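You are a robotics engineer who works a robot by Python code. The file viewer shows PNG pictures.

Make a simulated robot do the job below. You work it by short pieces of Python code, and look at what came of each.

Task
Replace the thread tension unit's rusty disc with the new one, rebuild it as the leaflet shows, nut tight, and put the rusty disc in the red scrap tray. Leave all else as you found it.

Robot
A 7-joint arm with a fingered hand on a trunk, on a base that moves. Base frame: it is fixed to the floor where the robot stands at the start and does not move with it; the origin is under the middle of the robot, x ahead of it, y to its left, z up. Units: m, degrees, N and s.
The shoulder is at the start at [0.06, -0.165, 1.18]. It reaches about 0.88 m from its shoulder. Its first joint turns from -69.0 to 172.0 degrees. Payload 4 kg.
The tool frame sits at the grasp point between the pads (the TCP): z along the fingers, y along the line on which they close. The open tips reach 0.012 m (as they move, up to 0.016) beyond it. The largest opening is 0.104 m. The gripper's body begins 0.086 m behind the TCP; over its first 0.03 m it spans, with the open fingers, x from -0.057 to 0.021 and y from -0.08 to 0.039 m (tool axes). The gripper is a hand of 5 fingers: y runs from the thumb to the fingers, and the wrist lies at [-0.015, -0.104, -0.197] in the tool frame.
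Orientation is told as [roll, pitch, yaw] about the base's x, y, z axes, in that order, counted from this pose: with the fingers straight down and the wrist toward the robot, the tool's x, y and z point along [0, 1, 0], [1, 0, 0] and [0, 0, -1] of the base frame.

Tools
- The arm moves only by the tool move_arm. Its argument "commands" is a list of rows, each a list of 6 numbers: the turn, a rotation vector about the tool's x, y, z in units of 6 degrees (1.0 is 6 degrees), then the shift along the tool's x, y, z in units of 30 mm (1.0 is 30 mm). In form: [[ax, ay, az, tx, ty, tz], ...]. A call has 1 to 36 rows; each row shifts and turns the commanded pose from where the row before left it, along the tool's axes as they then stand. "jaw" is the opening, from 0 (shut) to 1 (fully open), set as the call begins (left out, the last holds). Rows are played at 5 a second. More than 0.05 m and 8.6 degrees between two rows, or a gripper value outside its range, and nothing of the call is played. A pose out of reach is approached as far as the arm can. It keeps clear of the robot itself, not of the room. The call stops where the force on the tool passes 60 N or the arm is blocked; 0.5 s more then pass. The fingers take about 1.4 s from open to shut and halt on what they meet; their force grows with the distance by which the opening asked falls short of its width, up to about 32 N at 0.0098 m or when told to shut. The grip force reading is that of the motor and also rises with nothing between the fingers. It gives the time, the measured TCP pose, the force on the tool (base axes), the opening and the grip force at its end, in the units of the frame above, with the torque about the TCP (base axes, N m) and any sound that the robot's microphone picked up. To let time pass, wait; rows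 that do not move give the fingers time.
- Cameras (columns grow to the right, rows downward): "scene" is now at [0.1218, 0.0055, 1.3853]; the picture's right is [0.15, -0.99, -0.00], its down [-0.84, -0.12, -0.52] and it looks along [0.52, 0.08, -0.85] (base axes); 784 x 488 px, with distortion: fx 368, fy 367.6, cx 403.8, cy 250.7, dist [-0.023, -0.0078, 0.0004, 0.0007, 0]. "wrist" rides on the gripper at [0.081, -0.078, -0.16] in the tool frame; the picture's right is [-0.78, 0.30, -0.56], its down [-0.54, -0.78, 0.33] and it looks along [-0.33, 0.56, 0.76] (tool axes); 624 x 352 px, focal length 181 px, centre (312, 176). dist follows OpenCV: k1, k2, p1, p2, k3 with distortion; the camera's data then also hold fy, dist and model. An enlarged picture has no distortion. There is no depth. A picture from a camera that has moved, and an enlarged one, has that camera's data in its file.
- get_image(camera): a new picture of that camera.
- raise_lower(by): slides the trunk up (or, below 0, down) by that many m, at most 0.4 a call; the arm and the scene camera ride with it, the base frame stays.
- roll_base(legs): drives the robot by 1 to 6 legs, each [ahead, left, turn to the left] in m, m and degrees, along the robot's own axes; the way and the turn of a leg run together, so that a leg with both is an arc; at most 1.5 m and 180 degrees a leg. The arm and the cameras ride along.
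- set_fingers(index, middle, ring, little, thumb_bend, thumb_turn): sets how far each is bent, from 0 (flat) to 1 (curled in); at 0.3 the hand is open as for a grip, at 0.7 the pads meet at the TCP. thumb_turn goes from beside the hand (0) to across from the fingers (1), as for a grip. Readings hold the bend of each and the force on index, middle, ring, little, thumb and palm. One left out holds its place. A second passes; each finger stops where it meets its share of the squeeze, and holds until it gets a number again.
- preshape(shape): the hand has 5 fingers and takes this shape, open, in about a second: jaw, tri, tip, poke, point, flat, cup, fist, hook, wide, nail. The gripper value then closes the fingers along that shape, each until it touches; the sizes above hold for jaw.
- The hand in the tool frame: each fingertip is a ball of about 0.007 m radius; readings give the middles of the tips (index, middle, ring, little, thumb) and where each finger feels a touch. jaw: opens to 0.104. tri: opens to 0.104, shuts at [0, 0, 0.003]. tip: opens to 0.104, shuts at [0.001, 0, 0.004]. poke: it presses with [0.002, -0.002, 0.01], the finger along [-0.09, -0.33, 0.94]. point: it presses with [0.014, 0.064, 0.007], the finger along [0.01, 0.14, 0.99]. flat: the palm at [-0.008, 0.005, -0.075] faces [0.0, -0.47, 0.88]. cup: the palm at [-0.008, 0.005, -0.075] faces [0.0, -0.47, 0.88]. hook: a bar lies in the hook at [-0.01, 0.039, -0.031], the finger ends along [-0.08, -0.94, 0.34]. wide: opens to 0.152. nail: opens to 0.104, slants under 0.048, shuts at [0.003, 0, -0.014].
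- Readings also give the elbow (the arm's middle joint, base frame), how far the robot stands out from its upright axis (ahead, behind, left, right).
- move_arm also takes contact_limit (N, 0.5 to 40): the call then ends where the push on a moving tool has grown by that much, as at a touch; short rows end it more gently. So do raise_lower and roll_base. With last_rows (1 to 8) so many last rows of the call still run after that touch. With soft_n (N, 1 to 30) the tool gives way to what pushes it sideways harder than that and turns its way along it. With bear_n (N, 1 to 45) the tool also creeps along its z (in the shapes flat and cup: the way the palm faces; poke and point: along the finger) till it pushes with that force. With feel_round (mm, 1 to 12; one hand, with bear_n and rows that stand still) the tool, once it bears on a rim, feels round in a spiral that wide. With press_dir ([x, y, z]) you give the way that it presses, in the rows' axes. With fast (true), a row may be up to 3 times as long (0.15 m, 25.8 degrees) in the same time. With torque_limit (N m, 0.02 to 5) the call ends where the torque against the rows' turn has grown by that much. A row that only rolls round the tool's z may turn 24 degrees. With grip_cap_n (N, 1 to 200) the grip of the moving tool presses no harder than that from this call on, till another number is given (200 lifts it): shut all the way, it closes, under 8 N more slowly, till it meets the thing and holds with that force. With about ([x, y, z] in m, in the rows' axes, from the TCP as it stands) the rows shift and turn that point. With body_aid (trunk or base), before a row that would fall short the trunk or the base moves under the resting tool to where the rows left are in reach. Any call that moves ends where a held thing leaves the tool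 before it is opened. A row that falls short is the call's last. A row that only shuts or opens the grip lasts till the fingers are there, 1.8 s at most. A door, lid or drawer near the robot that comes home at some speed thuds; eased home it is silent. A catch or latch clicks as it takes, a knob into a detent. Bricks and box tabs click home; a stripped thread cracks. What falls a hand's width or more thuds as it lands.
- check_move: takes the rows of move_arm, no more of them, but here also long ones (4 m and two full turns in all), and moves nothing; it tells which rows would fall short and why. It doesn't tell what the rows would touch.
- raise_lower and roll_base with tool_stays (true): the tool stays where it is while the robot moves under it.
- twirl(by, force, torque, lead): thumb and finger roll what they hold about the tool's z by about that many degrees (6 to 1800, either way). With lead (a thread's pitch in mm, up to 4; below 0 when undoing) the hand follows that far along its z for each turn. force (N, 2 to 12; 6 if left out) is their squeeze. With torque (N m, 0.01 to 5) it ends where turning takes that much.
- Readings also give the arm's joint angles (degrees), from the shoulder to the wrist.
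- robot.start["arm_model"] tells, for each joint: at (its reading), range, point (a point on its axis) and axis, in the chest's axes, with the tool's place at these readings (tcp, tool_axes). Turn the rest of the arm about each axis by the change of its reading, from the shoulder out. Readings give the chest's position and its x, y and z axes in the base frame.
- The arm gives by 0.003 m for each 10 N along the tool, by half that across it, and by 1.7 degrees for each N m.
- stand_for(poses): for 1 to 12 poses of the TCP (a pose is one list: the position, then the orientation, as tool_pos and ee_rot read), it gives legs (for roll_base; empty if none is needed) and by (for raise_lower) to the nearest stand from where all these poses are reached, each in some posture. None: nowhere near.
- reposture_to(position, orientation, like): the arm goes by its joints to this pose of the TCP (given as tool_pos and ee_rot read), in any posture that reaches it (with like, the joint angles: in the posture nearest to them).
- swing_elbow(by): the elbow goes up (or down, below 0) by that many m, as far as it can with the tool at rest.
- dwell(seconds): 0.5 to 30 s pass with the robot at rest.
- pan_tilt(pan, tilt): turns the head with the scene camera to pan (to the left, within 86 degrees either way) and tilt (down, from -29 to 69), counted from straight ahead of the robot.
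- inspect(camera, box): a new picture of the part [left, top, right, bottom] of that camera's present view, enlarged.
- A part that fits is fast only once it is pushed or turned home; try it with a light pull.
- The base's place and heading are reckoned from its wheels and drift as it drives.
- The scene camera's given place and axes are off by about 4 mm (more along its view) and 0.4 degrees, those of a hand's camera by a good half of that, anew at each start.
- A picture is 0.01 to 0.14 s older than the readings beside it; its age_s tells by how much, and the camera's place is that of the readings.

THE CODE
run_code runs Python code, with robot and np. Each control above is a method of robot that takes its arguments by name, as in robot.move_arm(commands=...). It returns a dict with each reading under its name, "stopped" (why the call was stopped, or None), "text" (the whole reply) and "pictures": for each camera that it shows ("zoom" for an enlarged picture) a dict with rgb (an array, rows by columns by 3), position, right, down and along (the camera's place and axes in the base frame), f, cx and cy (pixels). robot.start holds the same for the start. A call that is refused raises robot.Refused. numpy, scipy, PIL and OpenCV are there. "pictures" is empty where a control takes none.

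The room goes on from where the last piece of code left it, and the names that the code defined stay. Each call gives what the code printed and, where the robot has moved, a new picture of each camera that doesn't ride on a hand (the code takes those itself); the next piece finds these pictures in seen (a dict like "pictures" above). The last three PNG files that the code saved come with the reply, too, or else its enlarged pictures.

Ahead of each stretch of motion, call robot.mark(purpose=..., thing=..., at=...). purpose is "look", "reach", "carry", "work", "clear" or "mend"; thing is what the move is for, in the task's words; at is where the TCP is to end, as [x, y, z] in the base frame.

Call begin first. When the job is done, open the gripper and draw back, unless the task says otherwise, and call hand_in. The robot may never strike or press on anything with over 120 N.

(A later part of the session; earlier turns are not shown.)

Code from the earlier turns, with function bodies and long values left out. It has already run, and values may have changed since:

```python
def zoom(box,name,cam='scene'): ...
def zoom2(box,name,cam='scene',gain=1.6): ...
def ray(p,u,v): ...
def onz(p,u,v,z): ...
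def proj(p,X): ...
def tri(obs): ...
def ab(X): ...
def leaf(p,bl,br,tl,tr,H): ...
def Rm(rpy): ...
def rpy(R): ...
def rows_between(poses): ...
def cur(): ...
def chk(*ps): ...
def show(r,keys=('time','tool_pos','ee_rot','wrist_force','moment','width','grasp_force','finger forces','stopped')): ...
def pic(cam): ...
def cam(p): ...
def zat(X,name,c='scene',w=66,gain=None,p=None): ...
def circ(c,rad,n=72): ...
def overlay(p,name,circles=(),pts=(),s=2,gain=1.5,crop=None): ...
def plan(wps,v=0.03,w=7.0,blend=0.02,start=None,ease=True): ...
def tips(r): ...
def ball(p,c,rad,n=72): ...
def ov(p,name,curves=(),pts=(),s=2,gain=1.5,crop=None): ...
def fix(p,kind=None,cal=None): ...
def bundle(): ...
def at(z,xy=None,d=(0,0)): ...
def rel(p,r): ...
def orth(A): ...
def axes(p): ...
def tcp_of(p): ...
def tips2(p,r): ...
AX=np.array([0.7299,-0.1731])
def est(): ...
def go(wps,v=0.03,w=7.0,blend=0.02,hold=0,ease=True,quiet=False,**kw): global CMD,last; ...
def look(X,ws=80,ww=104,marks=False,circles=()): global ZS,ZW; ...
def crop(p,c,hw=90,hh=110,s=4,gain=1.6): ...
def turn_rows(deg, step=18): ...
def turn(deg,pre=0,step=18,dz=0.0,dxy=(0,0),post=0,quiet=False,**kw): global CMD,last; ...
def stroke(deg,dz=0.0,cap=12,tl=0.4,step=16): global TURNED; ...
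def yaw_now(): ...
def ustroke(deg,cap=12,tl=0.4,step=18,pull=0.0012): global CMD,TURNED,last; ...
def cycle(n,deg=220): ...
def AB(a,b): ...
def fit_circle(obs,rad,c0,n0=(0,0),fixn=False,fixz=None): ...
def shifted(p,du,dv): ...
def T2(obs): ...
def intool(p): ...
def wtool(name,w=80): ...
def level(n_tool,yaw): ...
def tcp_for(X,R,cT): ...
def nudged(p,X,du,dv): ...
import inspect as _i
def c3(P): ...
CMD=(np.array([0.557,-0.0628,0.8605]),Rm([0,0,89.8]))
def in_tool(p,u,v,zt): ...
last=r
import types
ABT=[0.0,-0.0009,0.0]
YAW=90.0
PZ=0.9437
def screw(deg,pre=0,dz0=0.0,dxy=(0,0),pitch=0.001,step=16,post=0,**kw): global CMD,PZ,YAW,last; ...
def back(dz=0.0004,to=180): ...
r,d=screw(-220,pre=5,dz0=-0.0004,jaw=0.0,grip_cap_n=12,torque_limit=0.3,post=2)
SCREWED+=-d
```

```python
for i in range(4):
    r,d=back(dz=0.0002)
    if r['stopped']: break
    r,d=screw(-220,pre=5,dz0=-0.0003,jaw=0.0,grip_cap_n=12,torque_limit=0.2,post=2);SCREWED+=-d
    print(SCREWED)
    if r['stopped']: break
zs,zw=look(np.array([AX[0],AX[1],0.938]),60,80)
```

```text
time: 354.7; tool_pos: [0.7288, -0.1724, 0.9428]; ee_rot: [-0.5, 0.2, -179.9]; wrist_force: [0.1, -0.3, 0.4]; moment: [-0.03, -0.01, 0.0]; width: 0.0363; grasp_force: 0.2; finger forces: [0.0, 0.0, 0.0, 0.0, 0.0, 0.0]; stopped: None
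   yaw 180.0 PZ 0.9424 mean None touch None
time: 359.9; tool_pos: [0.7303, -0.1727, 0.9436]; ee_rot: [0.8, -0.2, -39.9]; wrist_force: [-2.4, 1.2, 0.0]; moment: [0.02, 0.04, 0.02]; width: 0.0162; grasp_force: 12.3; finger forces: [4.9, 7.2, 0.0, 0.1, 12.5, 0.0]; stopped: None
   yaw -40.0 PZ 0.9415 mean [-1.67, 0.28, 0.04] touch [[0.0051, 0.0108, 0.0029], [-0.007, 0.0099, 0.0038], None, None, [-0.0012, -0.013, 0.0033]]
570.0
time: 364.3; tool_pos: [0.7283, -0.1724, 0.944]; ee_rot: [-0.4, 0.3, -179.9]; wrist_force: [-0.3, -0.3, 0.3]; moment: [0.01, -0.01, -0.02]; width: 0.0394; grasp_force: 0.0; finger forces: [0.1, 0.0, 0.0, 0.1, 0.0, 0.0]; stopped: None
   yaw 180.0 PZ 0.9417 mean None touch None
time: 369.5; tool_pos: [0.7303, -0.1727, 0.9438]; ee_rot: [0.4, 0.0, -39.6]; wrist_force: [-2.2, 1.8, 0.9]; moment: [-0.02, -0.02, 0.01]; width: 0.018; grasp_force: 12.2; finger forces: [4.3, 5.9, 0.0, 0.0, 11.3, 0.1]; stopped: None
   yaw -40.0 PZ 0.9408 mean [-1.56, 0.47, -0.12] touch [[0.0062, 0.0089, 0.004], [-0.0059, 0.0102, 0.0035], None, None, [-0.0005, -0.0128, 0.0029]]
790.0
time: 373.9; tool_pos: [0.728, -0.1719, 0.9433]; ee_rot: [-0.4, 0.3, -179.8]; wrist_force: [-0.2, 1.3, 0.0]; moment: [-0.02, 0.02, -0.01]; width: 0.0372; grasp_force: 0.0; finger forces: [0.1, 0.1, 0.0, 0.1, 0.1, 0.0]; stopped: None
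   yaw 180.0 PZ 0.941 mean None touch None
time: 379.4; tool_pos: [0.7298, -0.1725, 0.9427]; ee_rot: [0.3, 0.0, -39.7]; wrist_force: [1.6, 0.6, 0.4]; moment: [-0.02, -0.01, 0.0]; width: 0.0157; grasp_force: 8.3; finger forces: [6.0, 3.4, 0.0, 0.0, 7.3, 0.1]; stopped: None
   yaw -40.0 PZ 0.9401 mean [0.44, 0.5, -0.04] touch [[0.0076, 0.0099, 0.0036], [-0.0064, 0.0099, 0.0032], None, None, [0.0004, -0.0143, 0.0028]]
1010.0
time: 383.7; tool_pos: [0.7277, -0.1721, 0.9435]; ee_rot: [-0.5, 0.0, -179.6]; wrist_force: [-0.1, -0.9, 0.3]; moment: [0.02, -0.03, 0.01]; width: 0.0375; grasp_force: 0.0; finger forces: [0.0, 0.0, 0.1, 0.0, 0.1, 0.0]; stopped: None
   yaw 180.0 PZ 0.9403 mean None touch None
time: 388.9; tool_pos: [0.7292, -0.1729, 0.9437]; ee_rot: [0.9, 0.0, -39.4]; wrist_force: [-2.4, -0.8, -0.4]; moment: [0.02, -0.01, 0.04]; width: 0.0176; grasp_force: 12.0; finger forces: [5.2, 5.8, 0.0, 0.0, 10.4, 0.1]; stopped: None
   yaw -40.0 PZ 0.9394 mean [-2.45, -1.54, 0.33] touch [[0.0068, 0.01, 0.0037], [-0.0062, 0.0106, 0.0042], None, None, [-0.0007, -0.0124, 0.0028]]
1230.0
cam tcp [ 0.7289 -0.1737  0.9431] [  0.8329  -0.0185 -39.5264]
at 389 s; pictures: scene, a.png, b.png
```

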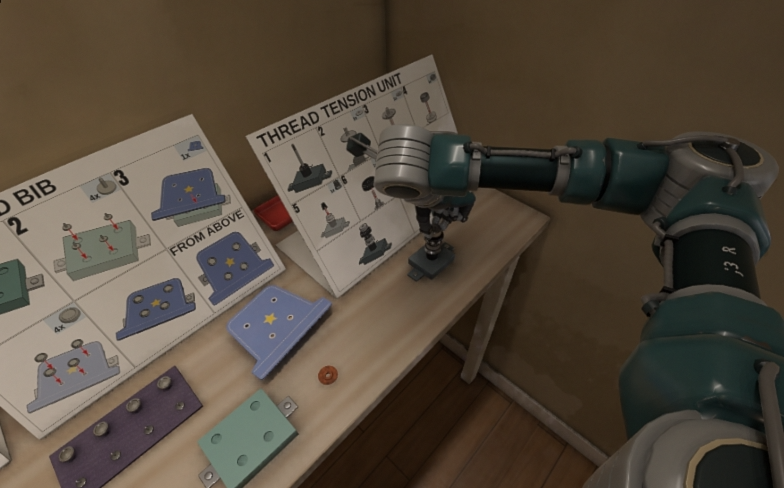

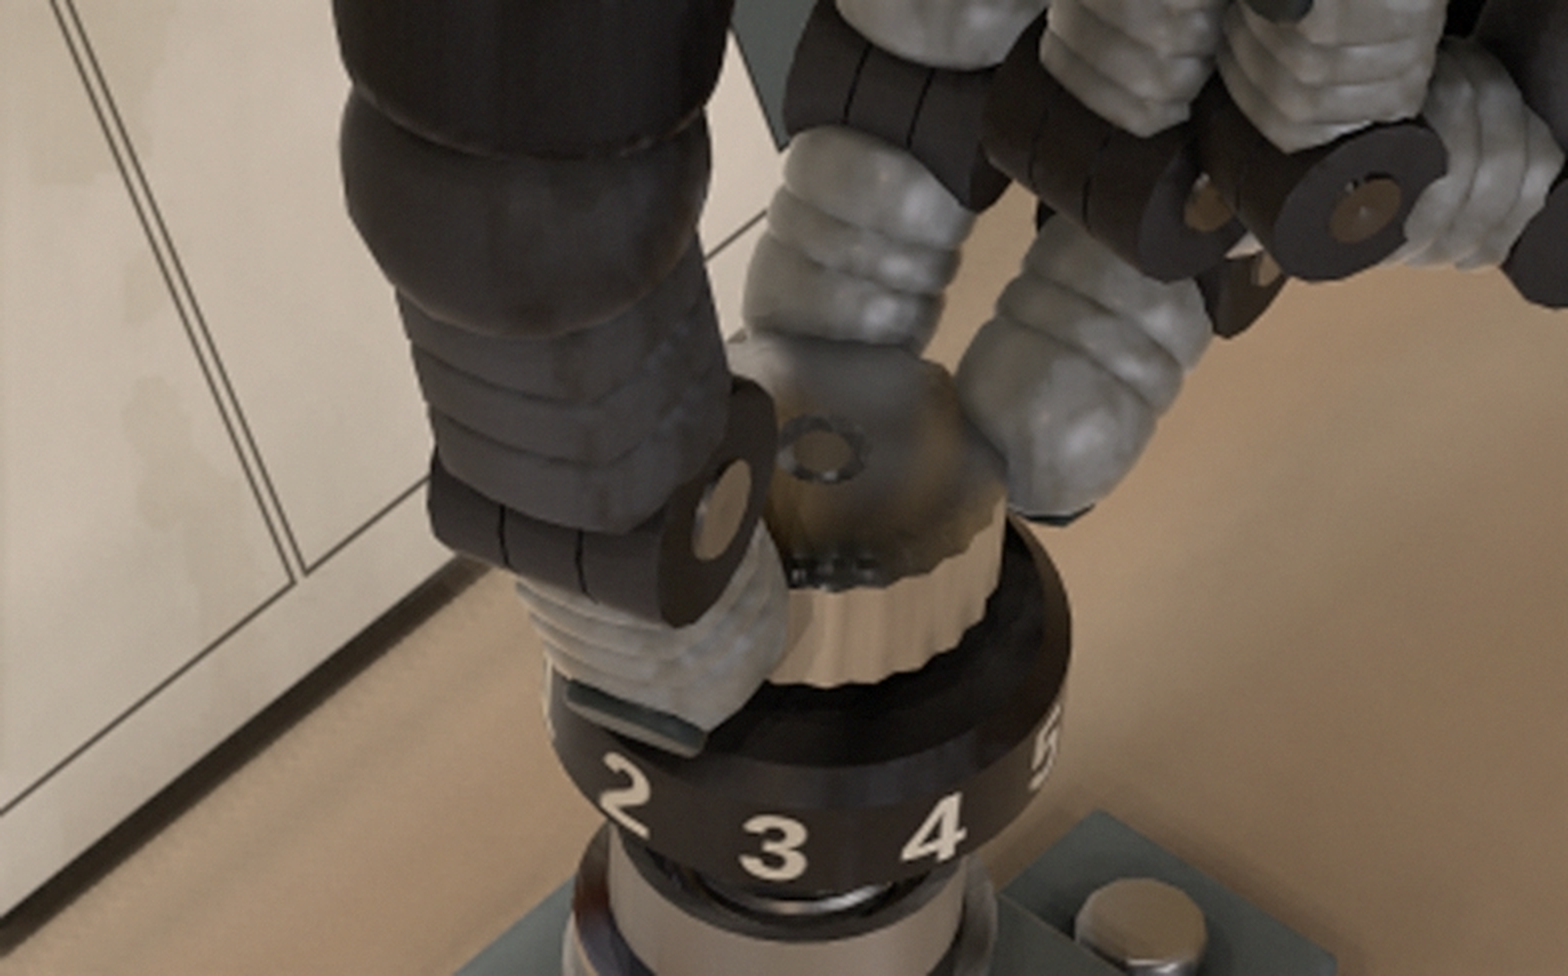

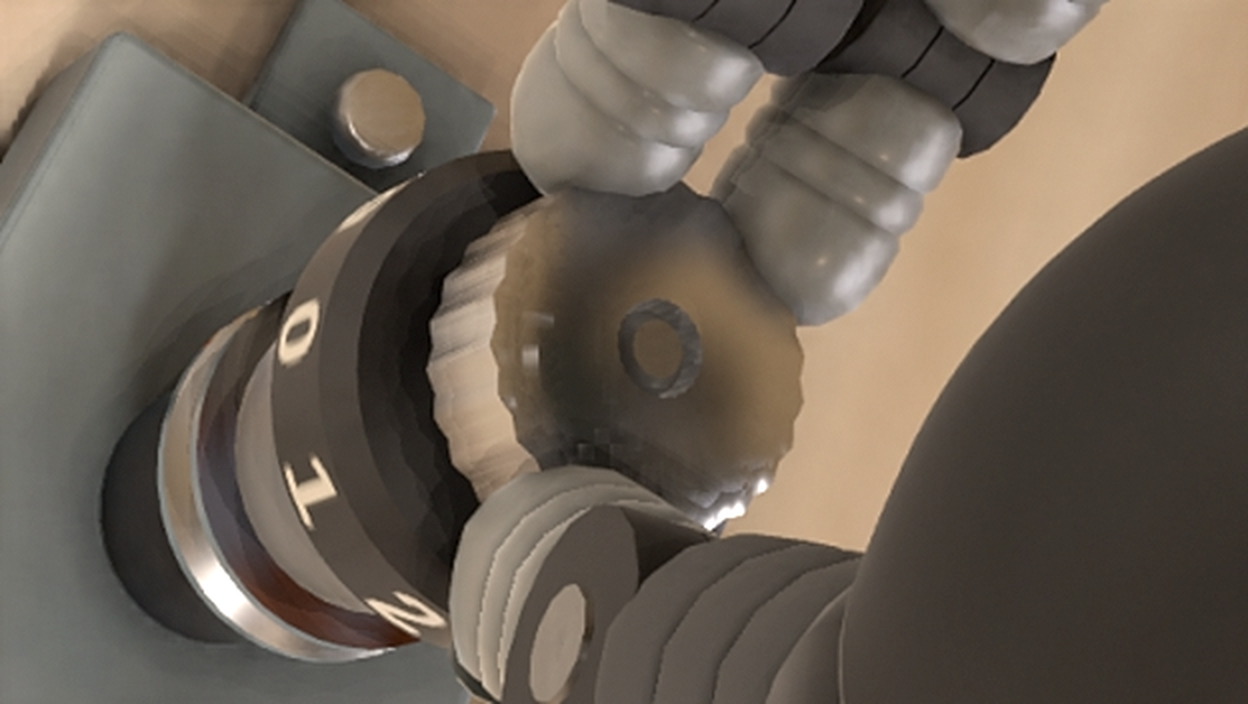

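```python
for i in range(2):
    dz=float(np.clip((0.9420 if i==0 else 0.9412)-0.5*(last['tool_pos'][2]+tcp_of(pic('wrist'))[0][2]),-0.002,0.0005))
    r,d=back(dz=dz)
    if r['stopped']: break
    r,d=screw(-220,pre=5,dz0=-0.0002,jaw=0.0,grip_cap_n=14,torque_limit=0.15,post=2,step=14);SCREWED+=-d
    print(SCREWED)
    if r['stopped'] or abs(r['moment'][2])>0.08: break
print(last['text'])
zs,zw=look(np.array([AX[0],AX[1],0.938]),60,80)
```

```text
time: 393.1; tool_pos: [0.7281, -0.1732, 0.9413]; ee_rot: [-0.5, 0.1, -179.6]; wrist_force: [-0.5, 0.0, 0.0]; moment: [-0.02, 0.01, 0.01]; width: 0.038; grasp_force: 0.0; finger forces: [0.0, 0.0, 0.0, 0.1, 0.1, 0.1]; stopped: None
   yaw 180.0 PZ 0.938 mean None touch None
time: 399.2; tool_pos: [0.73, -0.1729, 0.9414]; ee_rot: [0.4, -0.2, -39.8]; wrist_force: [0.9, 2.5, 0.1]; moment: [0.0, -0.01, 0.01]; width: 0.0167; grasp_force: 13.8; finger forces: [7.3, 5.1, 0.1, 0.0, 12.9, 0.0]; stopped: None
   yaw -40.0 PZ 0.9372 mean [-0.76, 1.66, 0.31] touch [[0.0071, 0.0093, 0.004], [-0.0057, 0.0094, 0.0032], None, None, [-0.0001, -0.0134, 0.003]]
1450.0
time: 403.6; tool_pos: [0.7281, -0.1711, 0.9415]; ee_rot: [-0.4, 0.0, -179.7]; wrist_force: [0.9, 0.6, -0.2]; moment: [0.02, 0.04, 0.01]; width: 0.0369; grasp_force: 0.2; finger forces: [0.1, 0.0, 0.1, 0.0, 0.1, 0.1]; stopped: None
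   yaw 180.0 PZ 0.9371 mean None touch None
time: 409.3; tool_pos: [0.7295, -0.173, 0.9406]; ee_rot: [0.5, -0.3, -39.9]; wrist_force: [1.3, 1.7, 1.1]; moment: [-0.02, -0.04, 0.03]; width: 0.0145; grasp_force: 10.1; finger forces: [7.1, 4.8, 0.0, 0.0, 10.0, 0.0]; stopped: None
   yaw -40.0 PZ 0.9363 mean [1.19, -0.15, 0.84] touch [[0.0073, 0.009, 0.0042], [-0.0073, 0.0085, 0.004], None, None, [0.0003, -0.0134, 0.0034]]
1670.0
time: 409.3
tool_pos: [0.7295, -0.173, 0.9406]
ee_rot: [0.5, -0.3, -39.9]
wrist_force: [1.3, 1.7, 1.1]
mean force: [1.19, -0.15, 0.84]
moment: [-0.02, -0.04, 0.03]
width: 0.0145
grasp_force: 10.1
shape: tri
bend: [0.65, 0.65, 1.0, 1.0, 0.62, 1.0]
finger forces: [7.1, 4.8, 0.0, 0.0, 10.0, 0.0]
fingertips: [[0.0099, 0.0131, 0.0047], [-0.0086, 0.014, 0.004], [-0.0247, -0.0035, -0.0665], [-0.0373, -0.005, -0.0709], [0.0001, -0.0179, 0.0024]]
touch: [[0.0073, 0.009, 0.0042], [-0.0073, 0.0085, 0.004], -, -, [0.0003, -0.0134, 0.0034]]
joint angles: [82.6, 59.7, -89.3, 114.2, 51.6, -105.3, 118.7]
elbow: [0.5703, -0.4328, 1.161]
joints allow a turn about the tool's z of: [60.0, -270.0]
trunk travel left (down, up): [-0.679, 0.231]
robot x, y, heading: [0.1459, -0.1444, 27.5]
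stands out: [0.543, 0.24, 0.24, 0.52]
chest position: [0.1487, -0.1471, 1.1862]
chest axes: [[0.8876, 0.4606, -0.0024], [-0.4606, 0.8876, 0.0031], [0.0036, -0.0016, 1.0]]
head pan, tilt: [-27.1, 48.1]
cam tcp [ 0.7294 -0.1732  0.9412] [  0.5472  -0.1584 -39.9201]
at 409 s; pictures: scene, a.png, b.png
```

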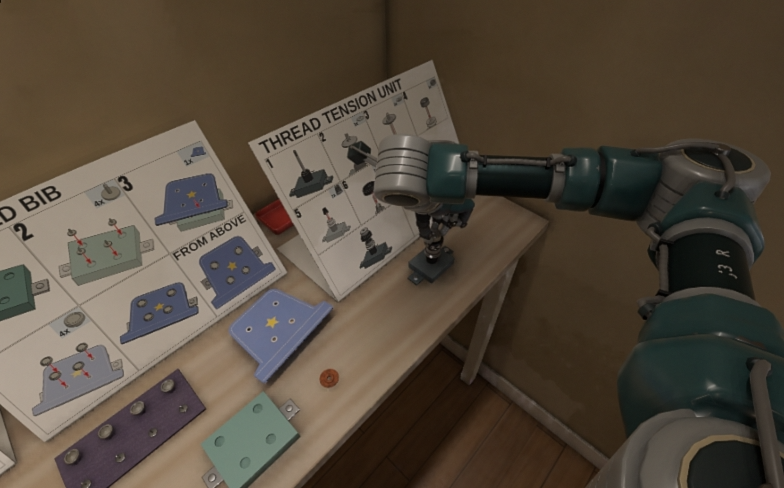

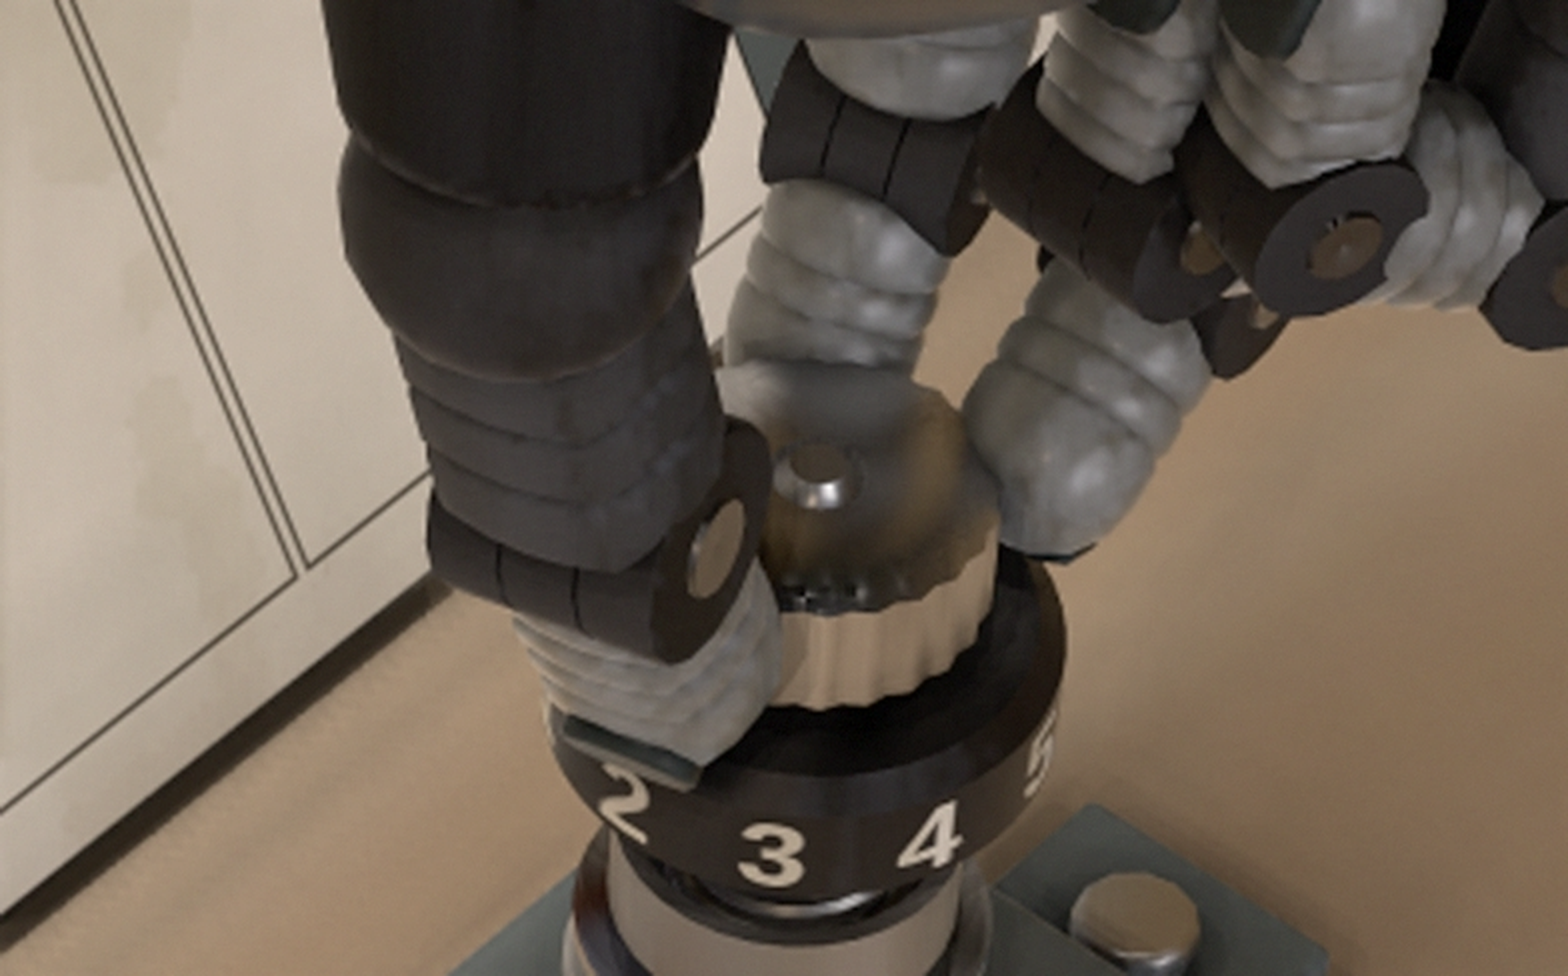

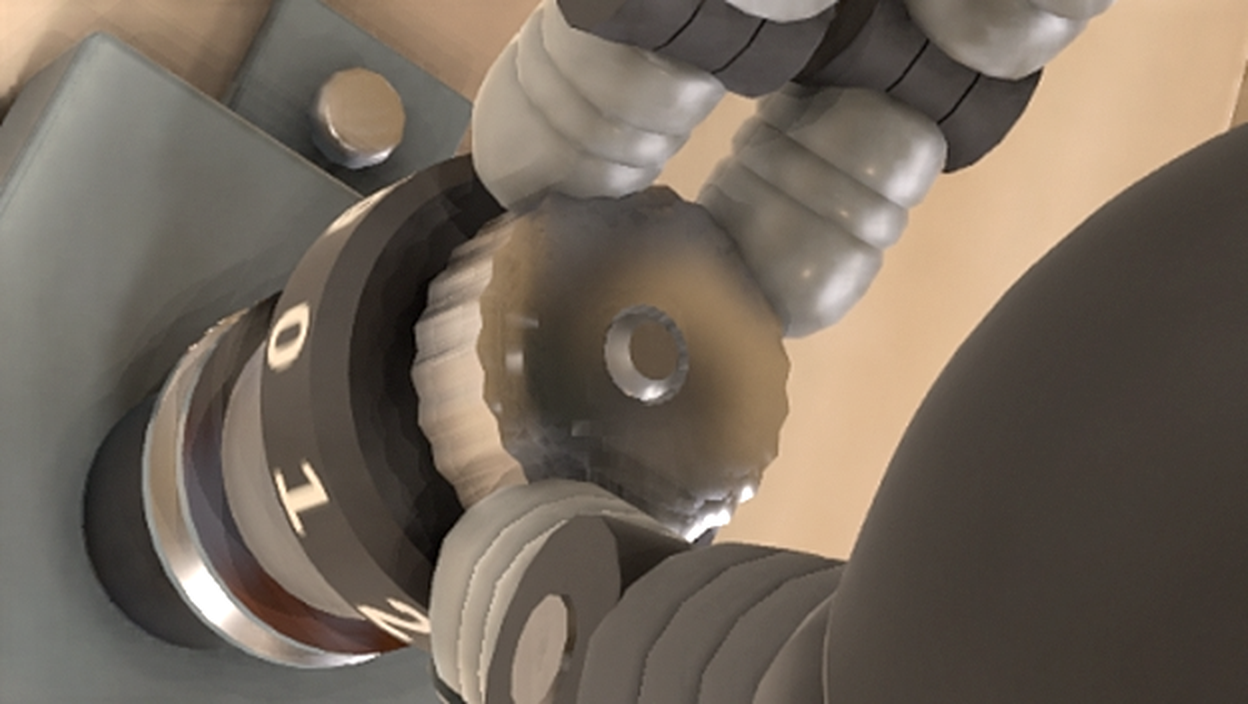

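```python
for i in range(2):
    dz=float(np.clip(0.9407-0.5*(last['tool_pos'][2]+tcp_of(pic('wrist'))[0][2]),-0.001,0.0006))
    r,d=back(dz=dz)
    if r['stopped']: break
    r,d=screw(-220,pre=5,dz0=0.0,jaw=0.0,grip_cap_n=14,torque_limit=0.15,post=2,step=14);SCREWED+=-d
    print(SCREWED)
    if r['stopped'] or abs(r['moment'][2])>0.08: break
print(last['text'])
zs,zw=look(np.array([AX[0],AX[1],0.938]),60,80)
```

```text
time: 413.7; tool_pos: [0.7292, -0.1727, 0.9416]; ee_rot: [-0.5, 0.3, -179.5]; wrist_force: [-0.2, 0.0, -0.3]; moment: [0.01, -0.04, 0.0]; width: 0.0383; grasp_force: 0.2; finger forces: [0.1, 0.0, 0.0, 0.0, 0.0, 0.0]; stopped: None
   yaw 180.0 PZ 0.9361 mean None touch None
time: 419.7; tool_pos: [0.7306, -0.1728, 0.941]; ee_rot: [0.4, 0.2, -39.7]; wrist_force: [-0.7, 1.9, 0.3]; moment: [0.02, -0.02, 0.09]; width: 0.0171; grasp_force: 14.4; finger forces: [6.9, 5.6, 0.1, 0.1, 12.9, 0.0]; stopped: None
   yaw -40.0 PZ 0.9355 mean [-1.82, 1.14, 0.11] touch [[0.0062, 0.0092, 0.0034], [-0.0073, 0.0107, 0.0031], None, None, [0.0001, -0.0132, 0.0024]]
1890.0
time: 419.7
tool_pos: [0.7306, -0.1728, 0.941]
ee_rot: [0.4, 0.2, -39.7]
wrist_force: [-0.7, 1.9, 0.3]
mean force: [-1.82, 1.14, 0.11]
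moment: [0.02, -0.02, 0.09]
width: 0.0171
grasp_force: 14.4
shape: tri
bend: [0.65, 0.65, 1.0, 1.0, 0.62, 1.0]
finger forces: [6.9, 5.6, 0.1, 0.1, 12.9, 0.0]
fingertips: [[0.0093, 0.0134, 0.0038], [-0.0083, 0.0141, 0.0028], [-0.0242, -0.0039, -0.0656], [-0.0368, -0.0048, -0.0703], [-0.001, -0.0179, 0.0031]]
touch: [[0.0062, 0.0092, 0.0034], [-0.0073, 0.0107, 0.0031], -, -, [0.0001, -0.0132, 0.0024]]
joint angles: [84.2, 59.8, -90.5, 114.0, 52.8, -104.7, 118.5]
elbow: [0.5694, -0.4315, 1.1656]
joints allow a turn about the tool's z of: [60.0, -270.0]
trunk travel left (down, up): [-0.672, 0.238]
robot x, y, heading: [0.1459, -0.1444, 27.5]
stands out: [0.544, 0.24, 0.24, 0.519]
chest position: [0.1475, -0.1475, 1.1833]
chest axes: [[0.8877, 0.4605, -0.0023], [-0.4605, 0.8877, 0.0028], [0.0033, -0.0014, 1.0]]
head pan, tilt: [-27.1, 48.1]
cam tcp [ 0.7295 -0.1738  0.9405] [  0.3494   0.1453 -39.5848]
at 420 s; pictures: scene, a.png, b.png
```

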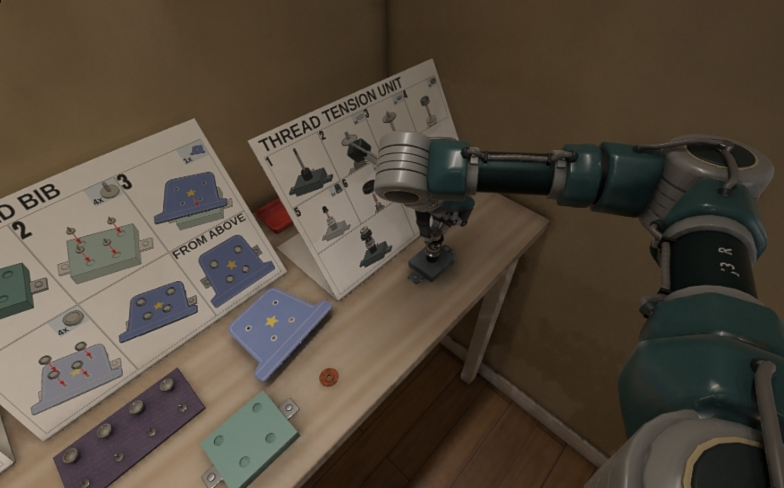

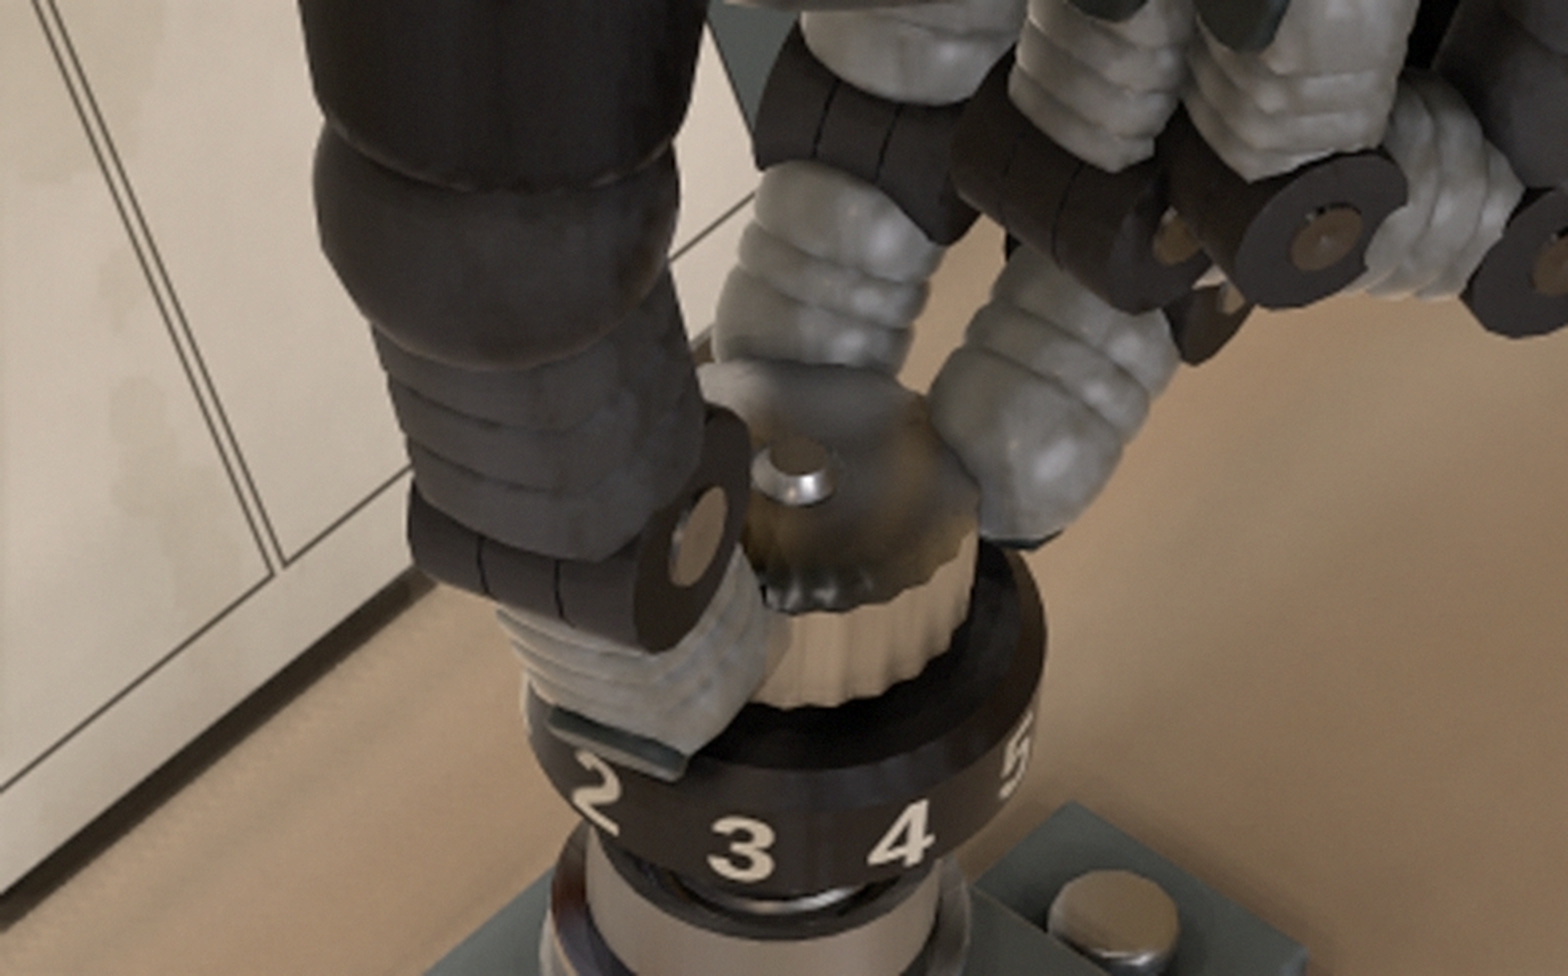

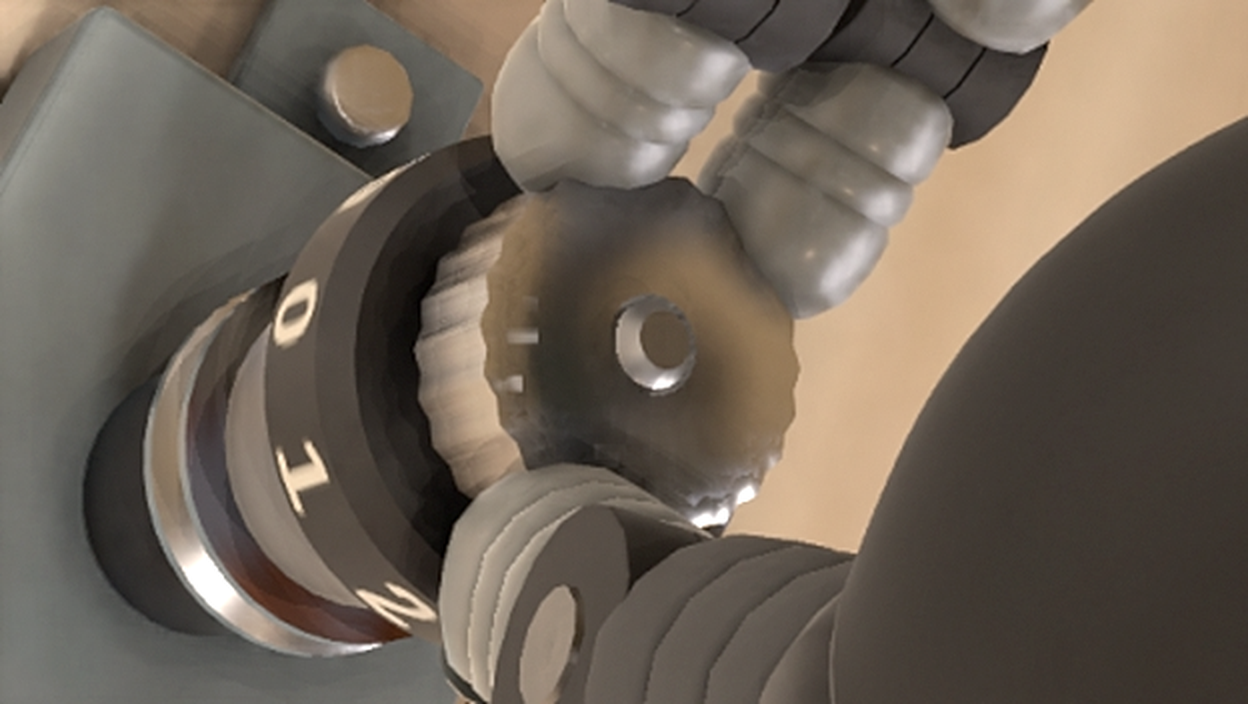

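```python
r,d=back(dz=-0.0003,to=130)
r,d=screw(-70,pre=6,dz0=0.0,jaw=0.0,grip_cap_n=26,torque_limit=0.2,post=2,step=5);SCREWED+=-d
print(SCREWED)
print(last['text'])
zs,zw=look(np.array([AX[0],AX[1],0.938]),60,80)
```

```text
time: 423.5; tool_pos: [0.7289, -0.1714, 0.941]; ee_rot: [-0.4, -0.3, 130.2]; wrist_force: [-0.3, 0.6, 0.0]; moment: [0.01, 0.01, -0.04]; width: 0.0385; grasp_force: 0.2; finger forces: [0.0, 0.0, 0.0, 0.0, 0.1, 0.0]; stopped: None
   yaw 130.0 PZ 0.9352 mean None touch None
time: 429.1; tool_pos: [0.7298, -0.1719, 0.9414]; ee_rot: [-0.1, -0.8, 60.3]; wrist_force: [2.2, -2.1, -0.3]; moment: [-0.01, -0.03, 0.1]; width: 0.0133; grasp_force: 26.3; finger forces: [15.7, 14.7, 0.0, 0.1, 23.8, 0.0]; stopped: None
   yaw 60.0 PZ 0.935 mean [2.06, -1.95, -0.04] touch [[0.0063, 0.0089, 0.004], [-0.0056, 0.01, 0.0046], None, None, [-0.0001, -0.0126, 0.0035]]
1960.0
time: 429.1
tool_pos: [0.7298, -0.1719, 0.9414]
ee_rot: [-0.1, -0.8, 60.3]
wrist_force: [2.2, -2.1, -0.3]
mean force: [2.06, -1.95, -0.04]
moment: [-0.01, -0.03, 0.1]
width: 0.0133
grasp_force: 26.3
shape: tri
bend: [0.65, 0.66, 1.0, 1.0, 0.62, 1.0]
finger forces: [15.7, 14.7, 0.0, 0.1, 23.8, 0.0]
fingertips: [[0.0083, 0.0134, 0.004], [-0.007, 0.013, 0.0033], [-0.0243, -0.0043, -0.0655], [-0.0368, -0.0058, -0.0713], [-0.0007, -0.0174, 0.0024]]
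touch: [[0.0063, 0.0089, 0.004], [-0.0056, 0.01, 0.0046], -, -, [-0.0001, -0.0126, 0.0035]]
joint angles: [85.2, 80.2, -92.1, 109.4, 89.6, -46.2, -4.8]
elbow: [0.4922, -0.5244, 1.1736]
joints allow a turn about the tool's z of: [160.0, -170.0]
trunk travel left (down, up): [-0.678, 0.232]
robot x, y, heading: [0.1459, -0.1444, 27.5]
stands out: [0.561, 0.24, 0.24, 0.567]
chest position: [0.1493, -0.1487, 1.1807]
chest axes: [[0.8878, 0.4602, -0.0021], [-0.4602, 0.8878, 0.0044], [0.0039, -0.003, 1.0]]
head pan, tilt: [-27.1, 48.1]
cam tcp [ 0.73   -0.1726  0.9394] [-0.0691 -0.7688 60.2198]
at 429 s; pictures: scene, a.png, b.png
```

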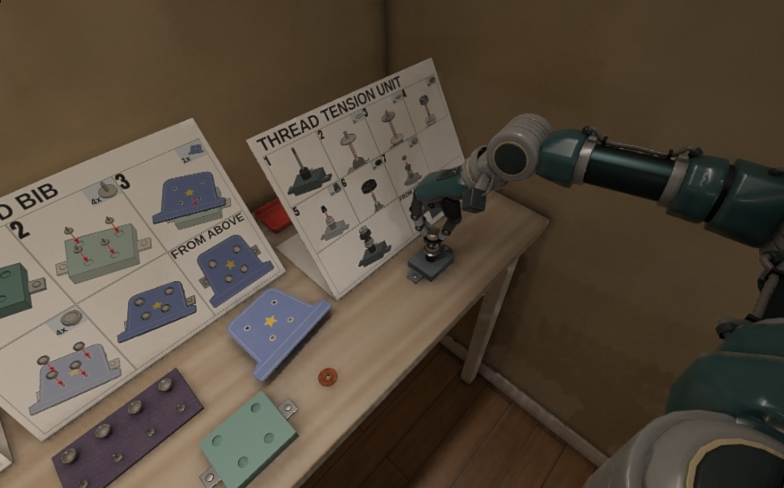

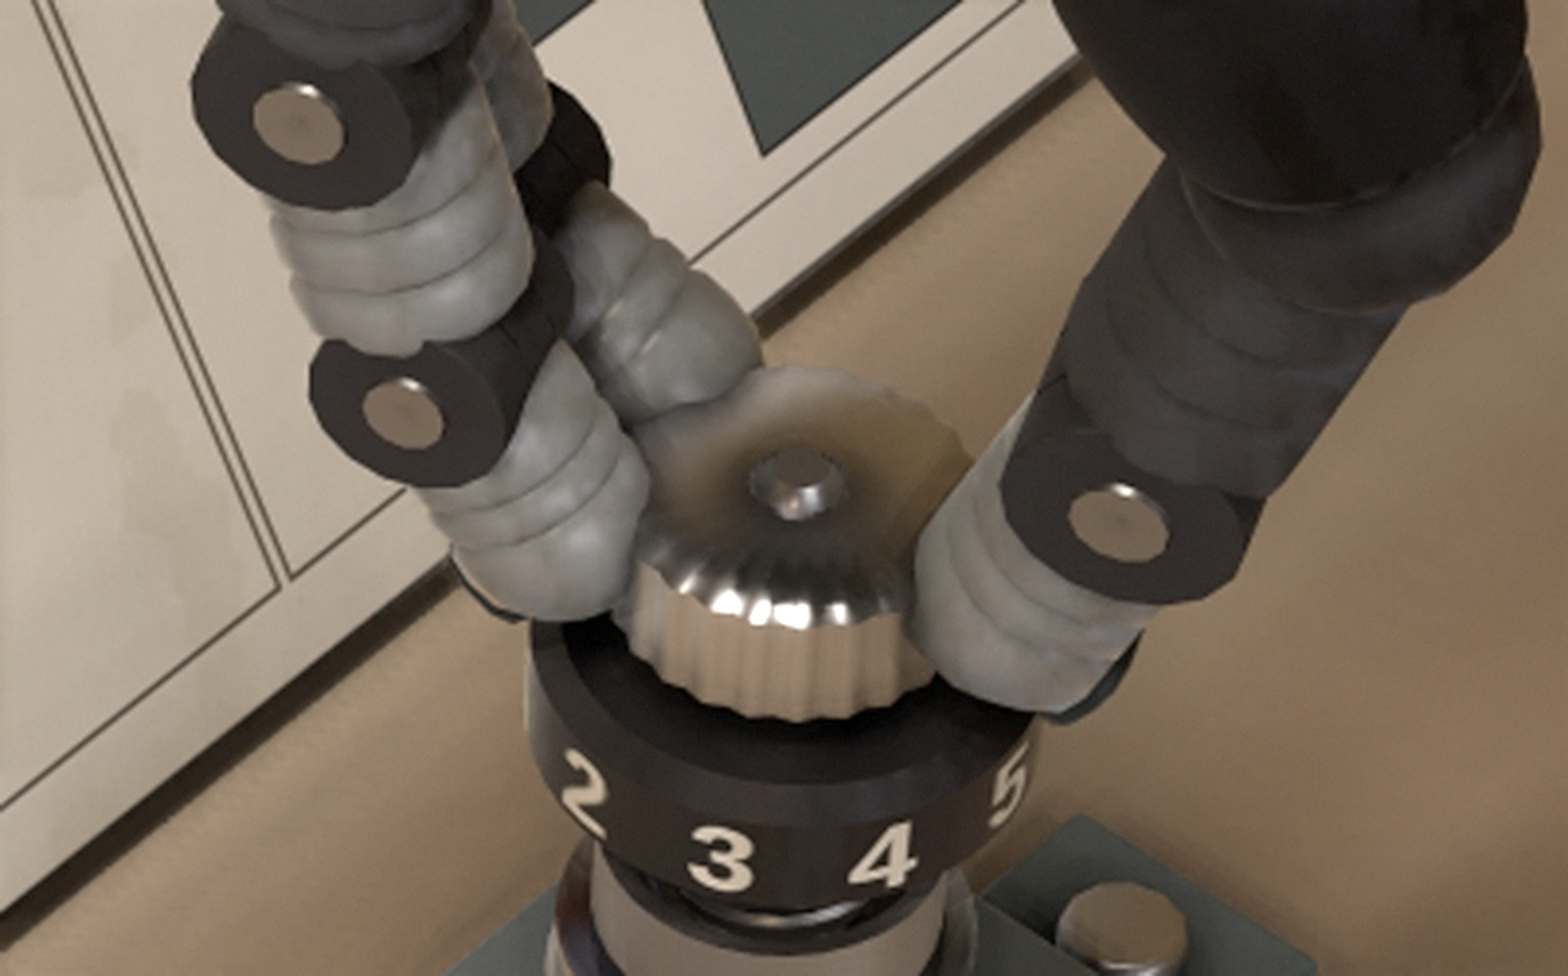

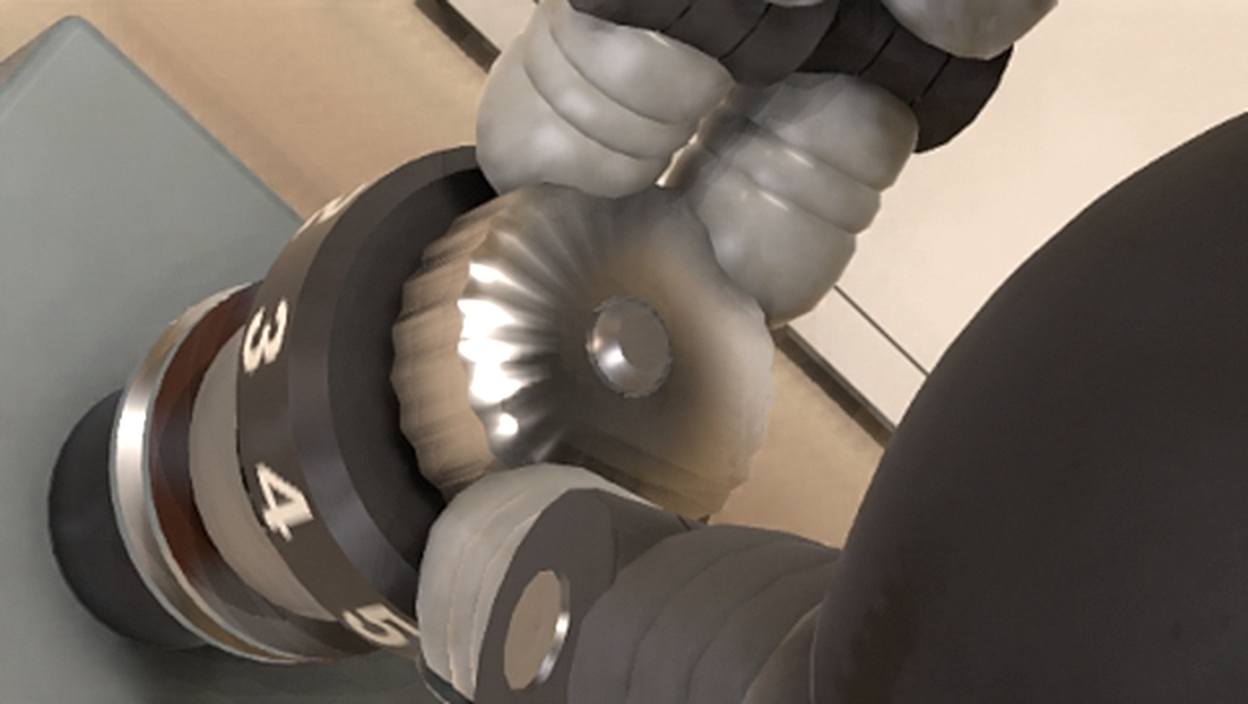

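```python
from PIL import Image
def unwrap(z,c,r0,r1,R=None,n=1440,m=60):
    # polar unwrap of the plane z=c[2] round c, angles in the tool frame (R) or base frame
    import cv2
    th=np.radians(np.arange(n)*360/n);rr=np.linspace(r0,r1,m)
    ex,ey=(np.array([1.,0,0]),np.array([0,1.,0])) if R is None else (R[:,0],R[:,1])
    P=c[None,None,:]+rr[:,None,None]*(np.cos(th)[None,:,None]*ex+np.sin(th)[None,:,None]*ey)
    d=P-np.array(z['position']);a=d@np.array(z['along'])
    u=z['cx']+z['f']*(d@np.array(z['right']))/a;v=z['cy']+z['f']*(d@np.array(z['down']))/a
    return cv2.remap(np.array(z['rgb']),u.astype(np.float32),v.astype(np.float32),cv2.INTER_LINEAR)
pw=pic('wrist');u,v=proj(pw,np.array([AX[0],AX[1],0.9395]));print(u,v)
BOXW=[int(u-32),int(v-18),int(u+32),int(v+18)]
W0=zoom2(BOXW,'b.png',cam='wrist',gain=1.1)
S0=zat(np.array([AX[0],AX[1],0.937]),'a.png',w=32)
```

```text
309.0573739719922 210.34710402290315
at 429 s; pictures: b.png, a.png
```

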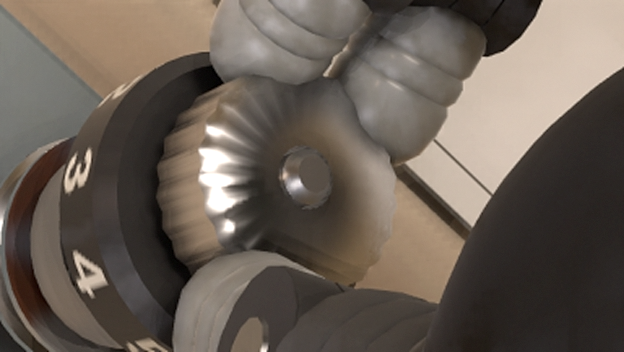

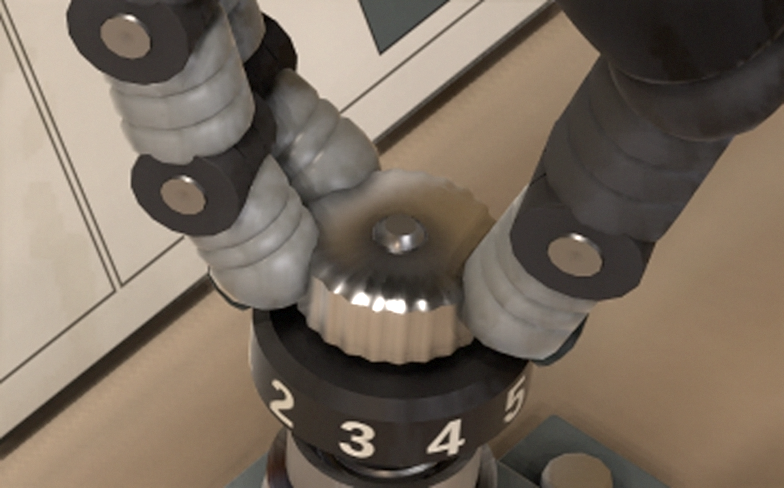

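```python
r,d=screw(-22.5,torque_limit=0.2,post=0,step=5);SCREWED+=-d
W1=zoom2(BOXW,'b.png',cam='wrist',gain=1.1)
S1=zat(np.array([AX[0],AX[1],0.937]),'a.png',w=32)
def side(A,B,name,box,k=3):
    ims=[Image.fromarray(np.array(x['rgb'])).crop(box) for x in (A,B)]
    w,h=ims[0].size
    o=Image.new('RGB',(2*w*k,h*k))
    for i,im in enumerate(ims): o.paste(im.resize((w*k,h*k),Image.LANCZOS),(i*w*k,0))
    o.save(name)
side(W0,W1,'b.png',(140,60,410,300));side(S0,S1,'a.png',(270,150,530,390))
print(last['text'])
```

```text
time: 430.6; tool_pos: [0.7303, -0.172, 0.9398]; ee_rot: [0.3, -0.6, 38.0]; wrist_force: [3.1, -1.5, 0.2]; moment: [0.01, -0.03, 0.12]; width: 0.0133; grasp_force: 26.1; finger forces: [16.1, 15.1, 0.0, 0.0, 23.4, 0.0]; stopped: None
   yaw 37.5 PZ 0.935 mean None touch [[0.0057, 0.0097, 0.0042], [-0.0047, 0.0096, 0.0041], None, None, [0.0001, -0.0131, 0.003]]
time: 430.6
tool_pos: [0.7303, -0.172, 0.9398]
ee_rot: [0.3, -0.6, 38.0]
wrist_force: [3.1, -1.5, 0.2]
moment: [0.01, -0.03, 0.12]
width: 0.0133
grasp_force: 26.1
shape: tri
bend: [0.65, 0.66, 1.0, 1.0, 0.62, 1.0]
finger forces: [16.1, 15.1, 0.0, 0.0, 23.4, 0.0]
fingertips: [[0.0083, 0.0134, 0.004], [-0.0065, 0.0126, 0.004], [-0.0243, -0.0043, -0.0655], [-0.0368, -0.0058, -0.0713], [-0.0006, -0.0188, 0.0028]]
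touch: [[0.0057, 0.0097, 0.0042], [-0.0047, 0.0096, 0.0041], -, -, [0.0001, -0.0131, 0.003]]
joint angles: [84.3, 80.4, -91.5, 116.6, 66.0, -51.0, 34.0]
elbow: [0.4958, -0.5271, 1.1746]
joints allow a turn about the tool's z of: [140.0, -190.0]
trunk travel left (down, up): [-0.678, 0.232]
robot x, y, heading: [0.1459, -0.1444, 27.5]
stands out: [0.563, 0.24, 0.24, 0.569]
chest position: [0.1492, -0.1486, 1.1807]
chest axes: [[0.8877, 0.4605, -0.0021], [-0.4604, 0.8877, 0.0043], [0.0038, -0.0029, 1.0]]
head pan, tilt: [-27.1, 48.1]
at 431 s; pictures: scene, b.png, a.png
```

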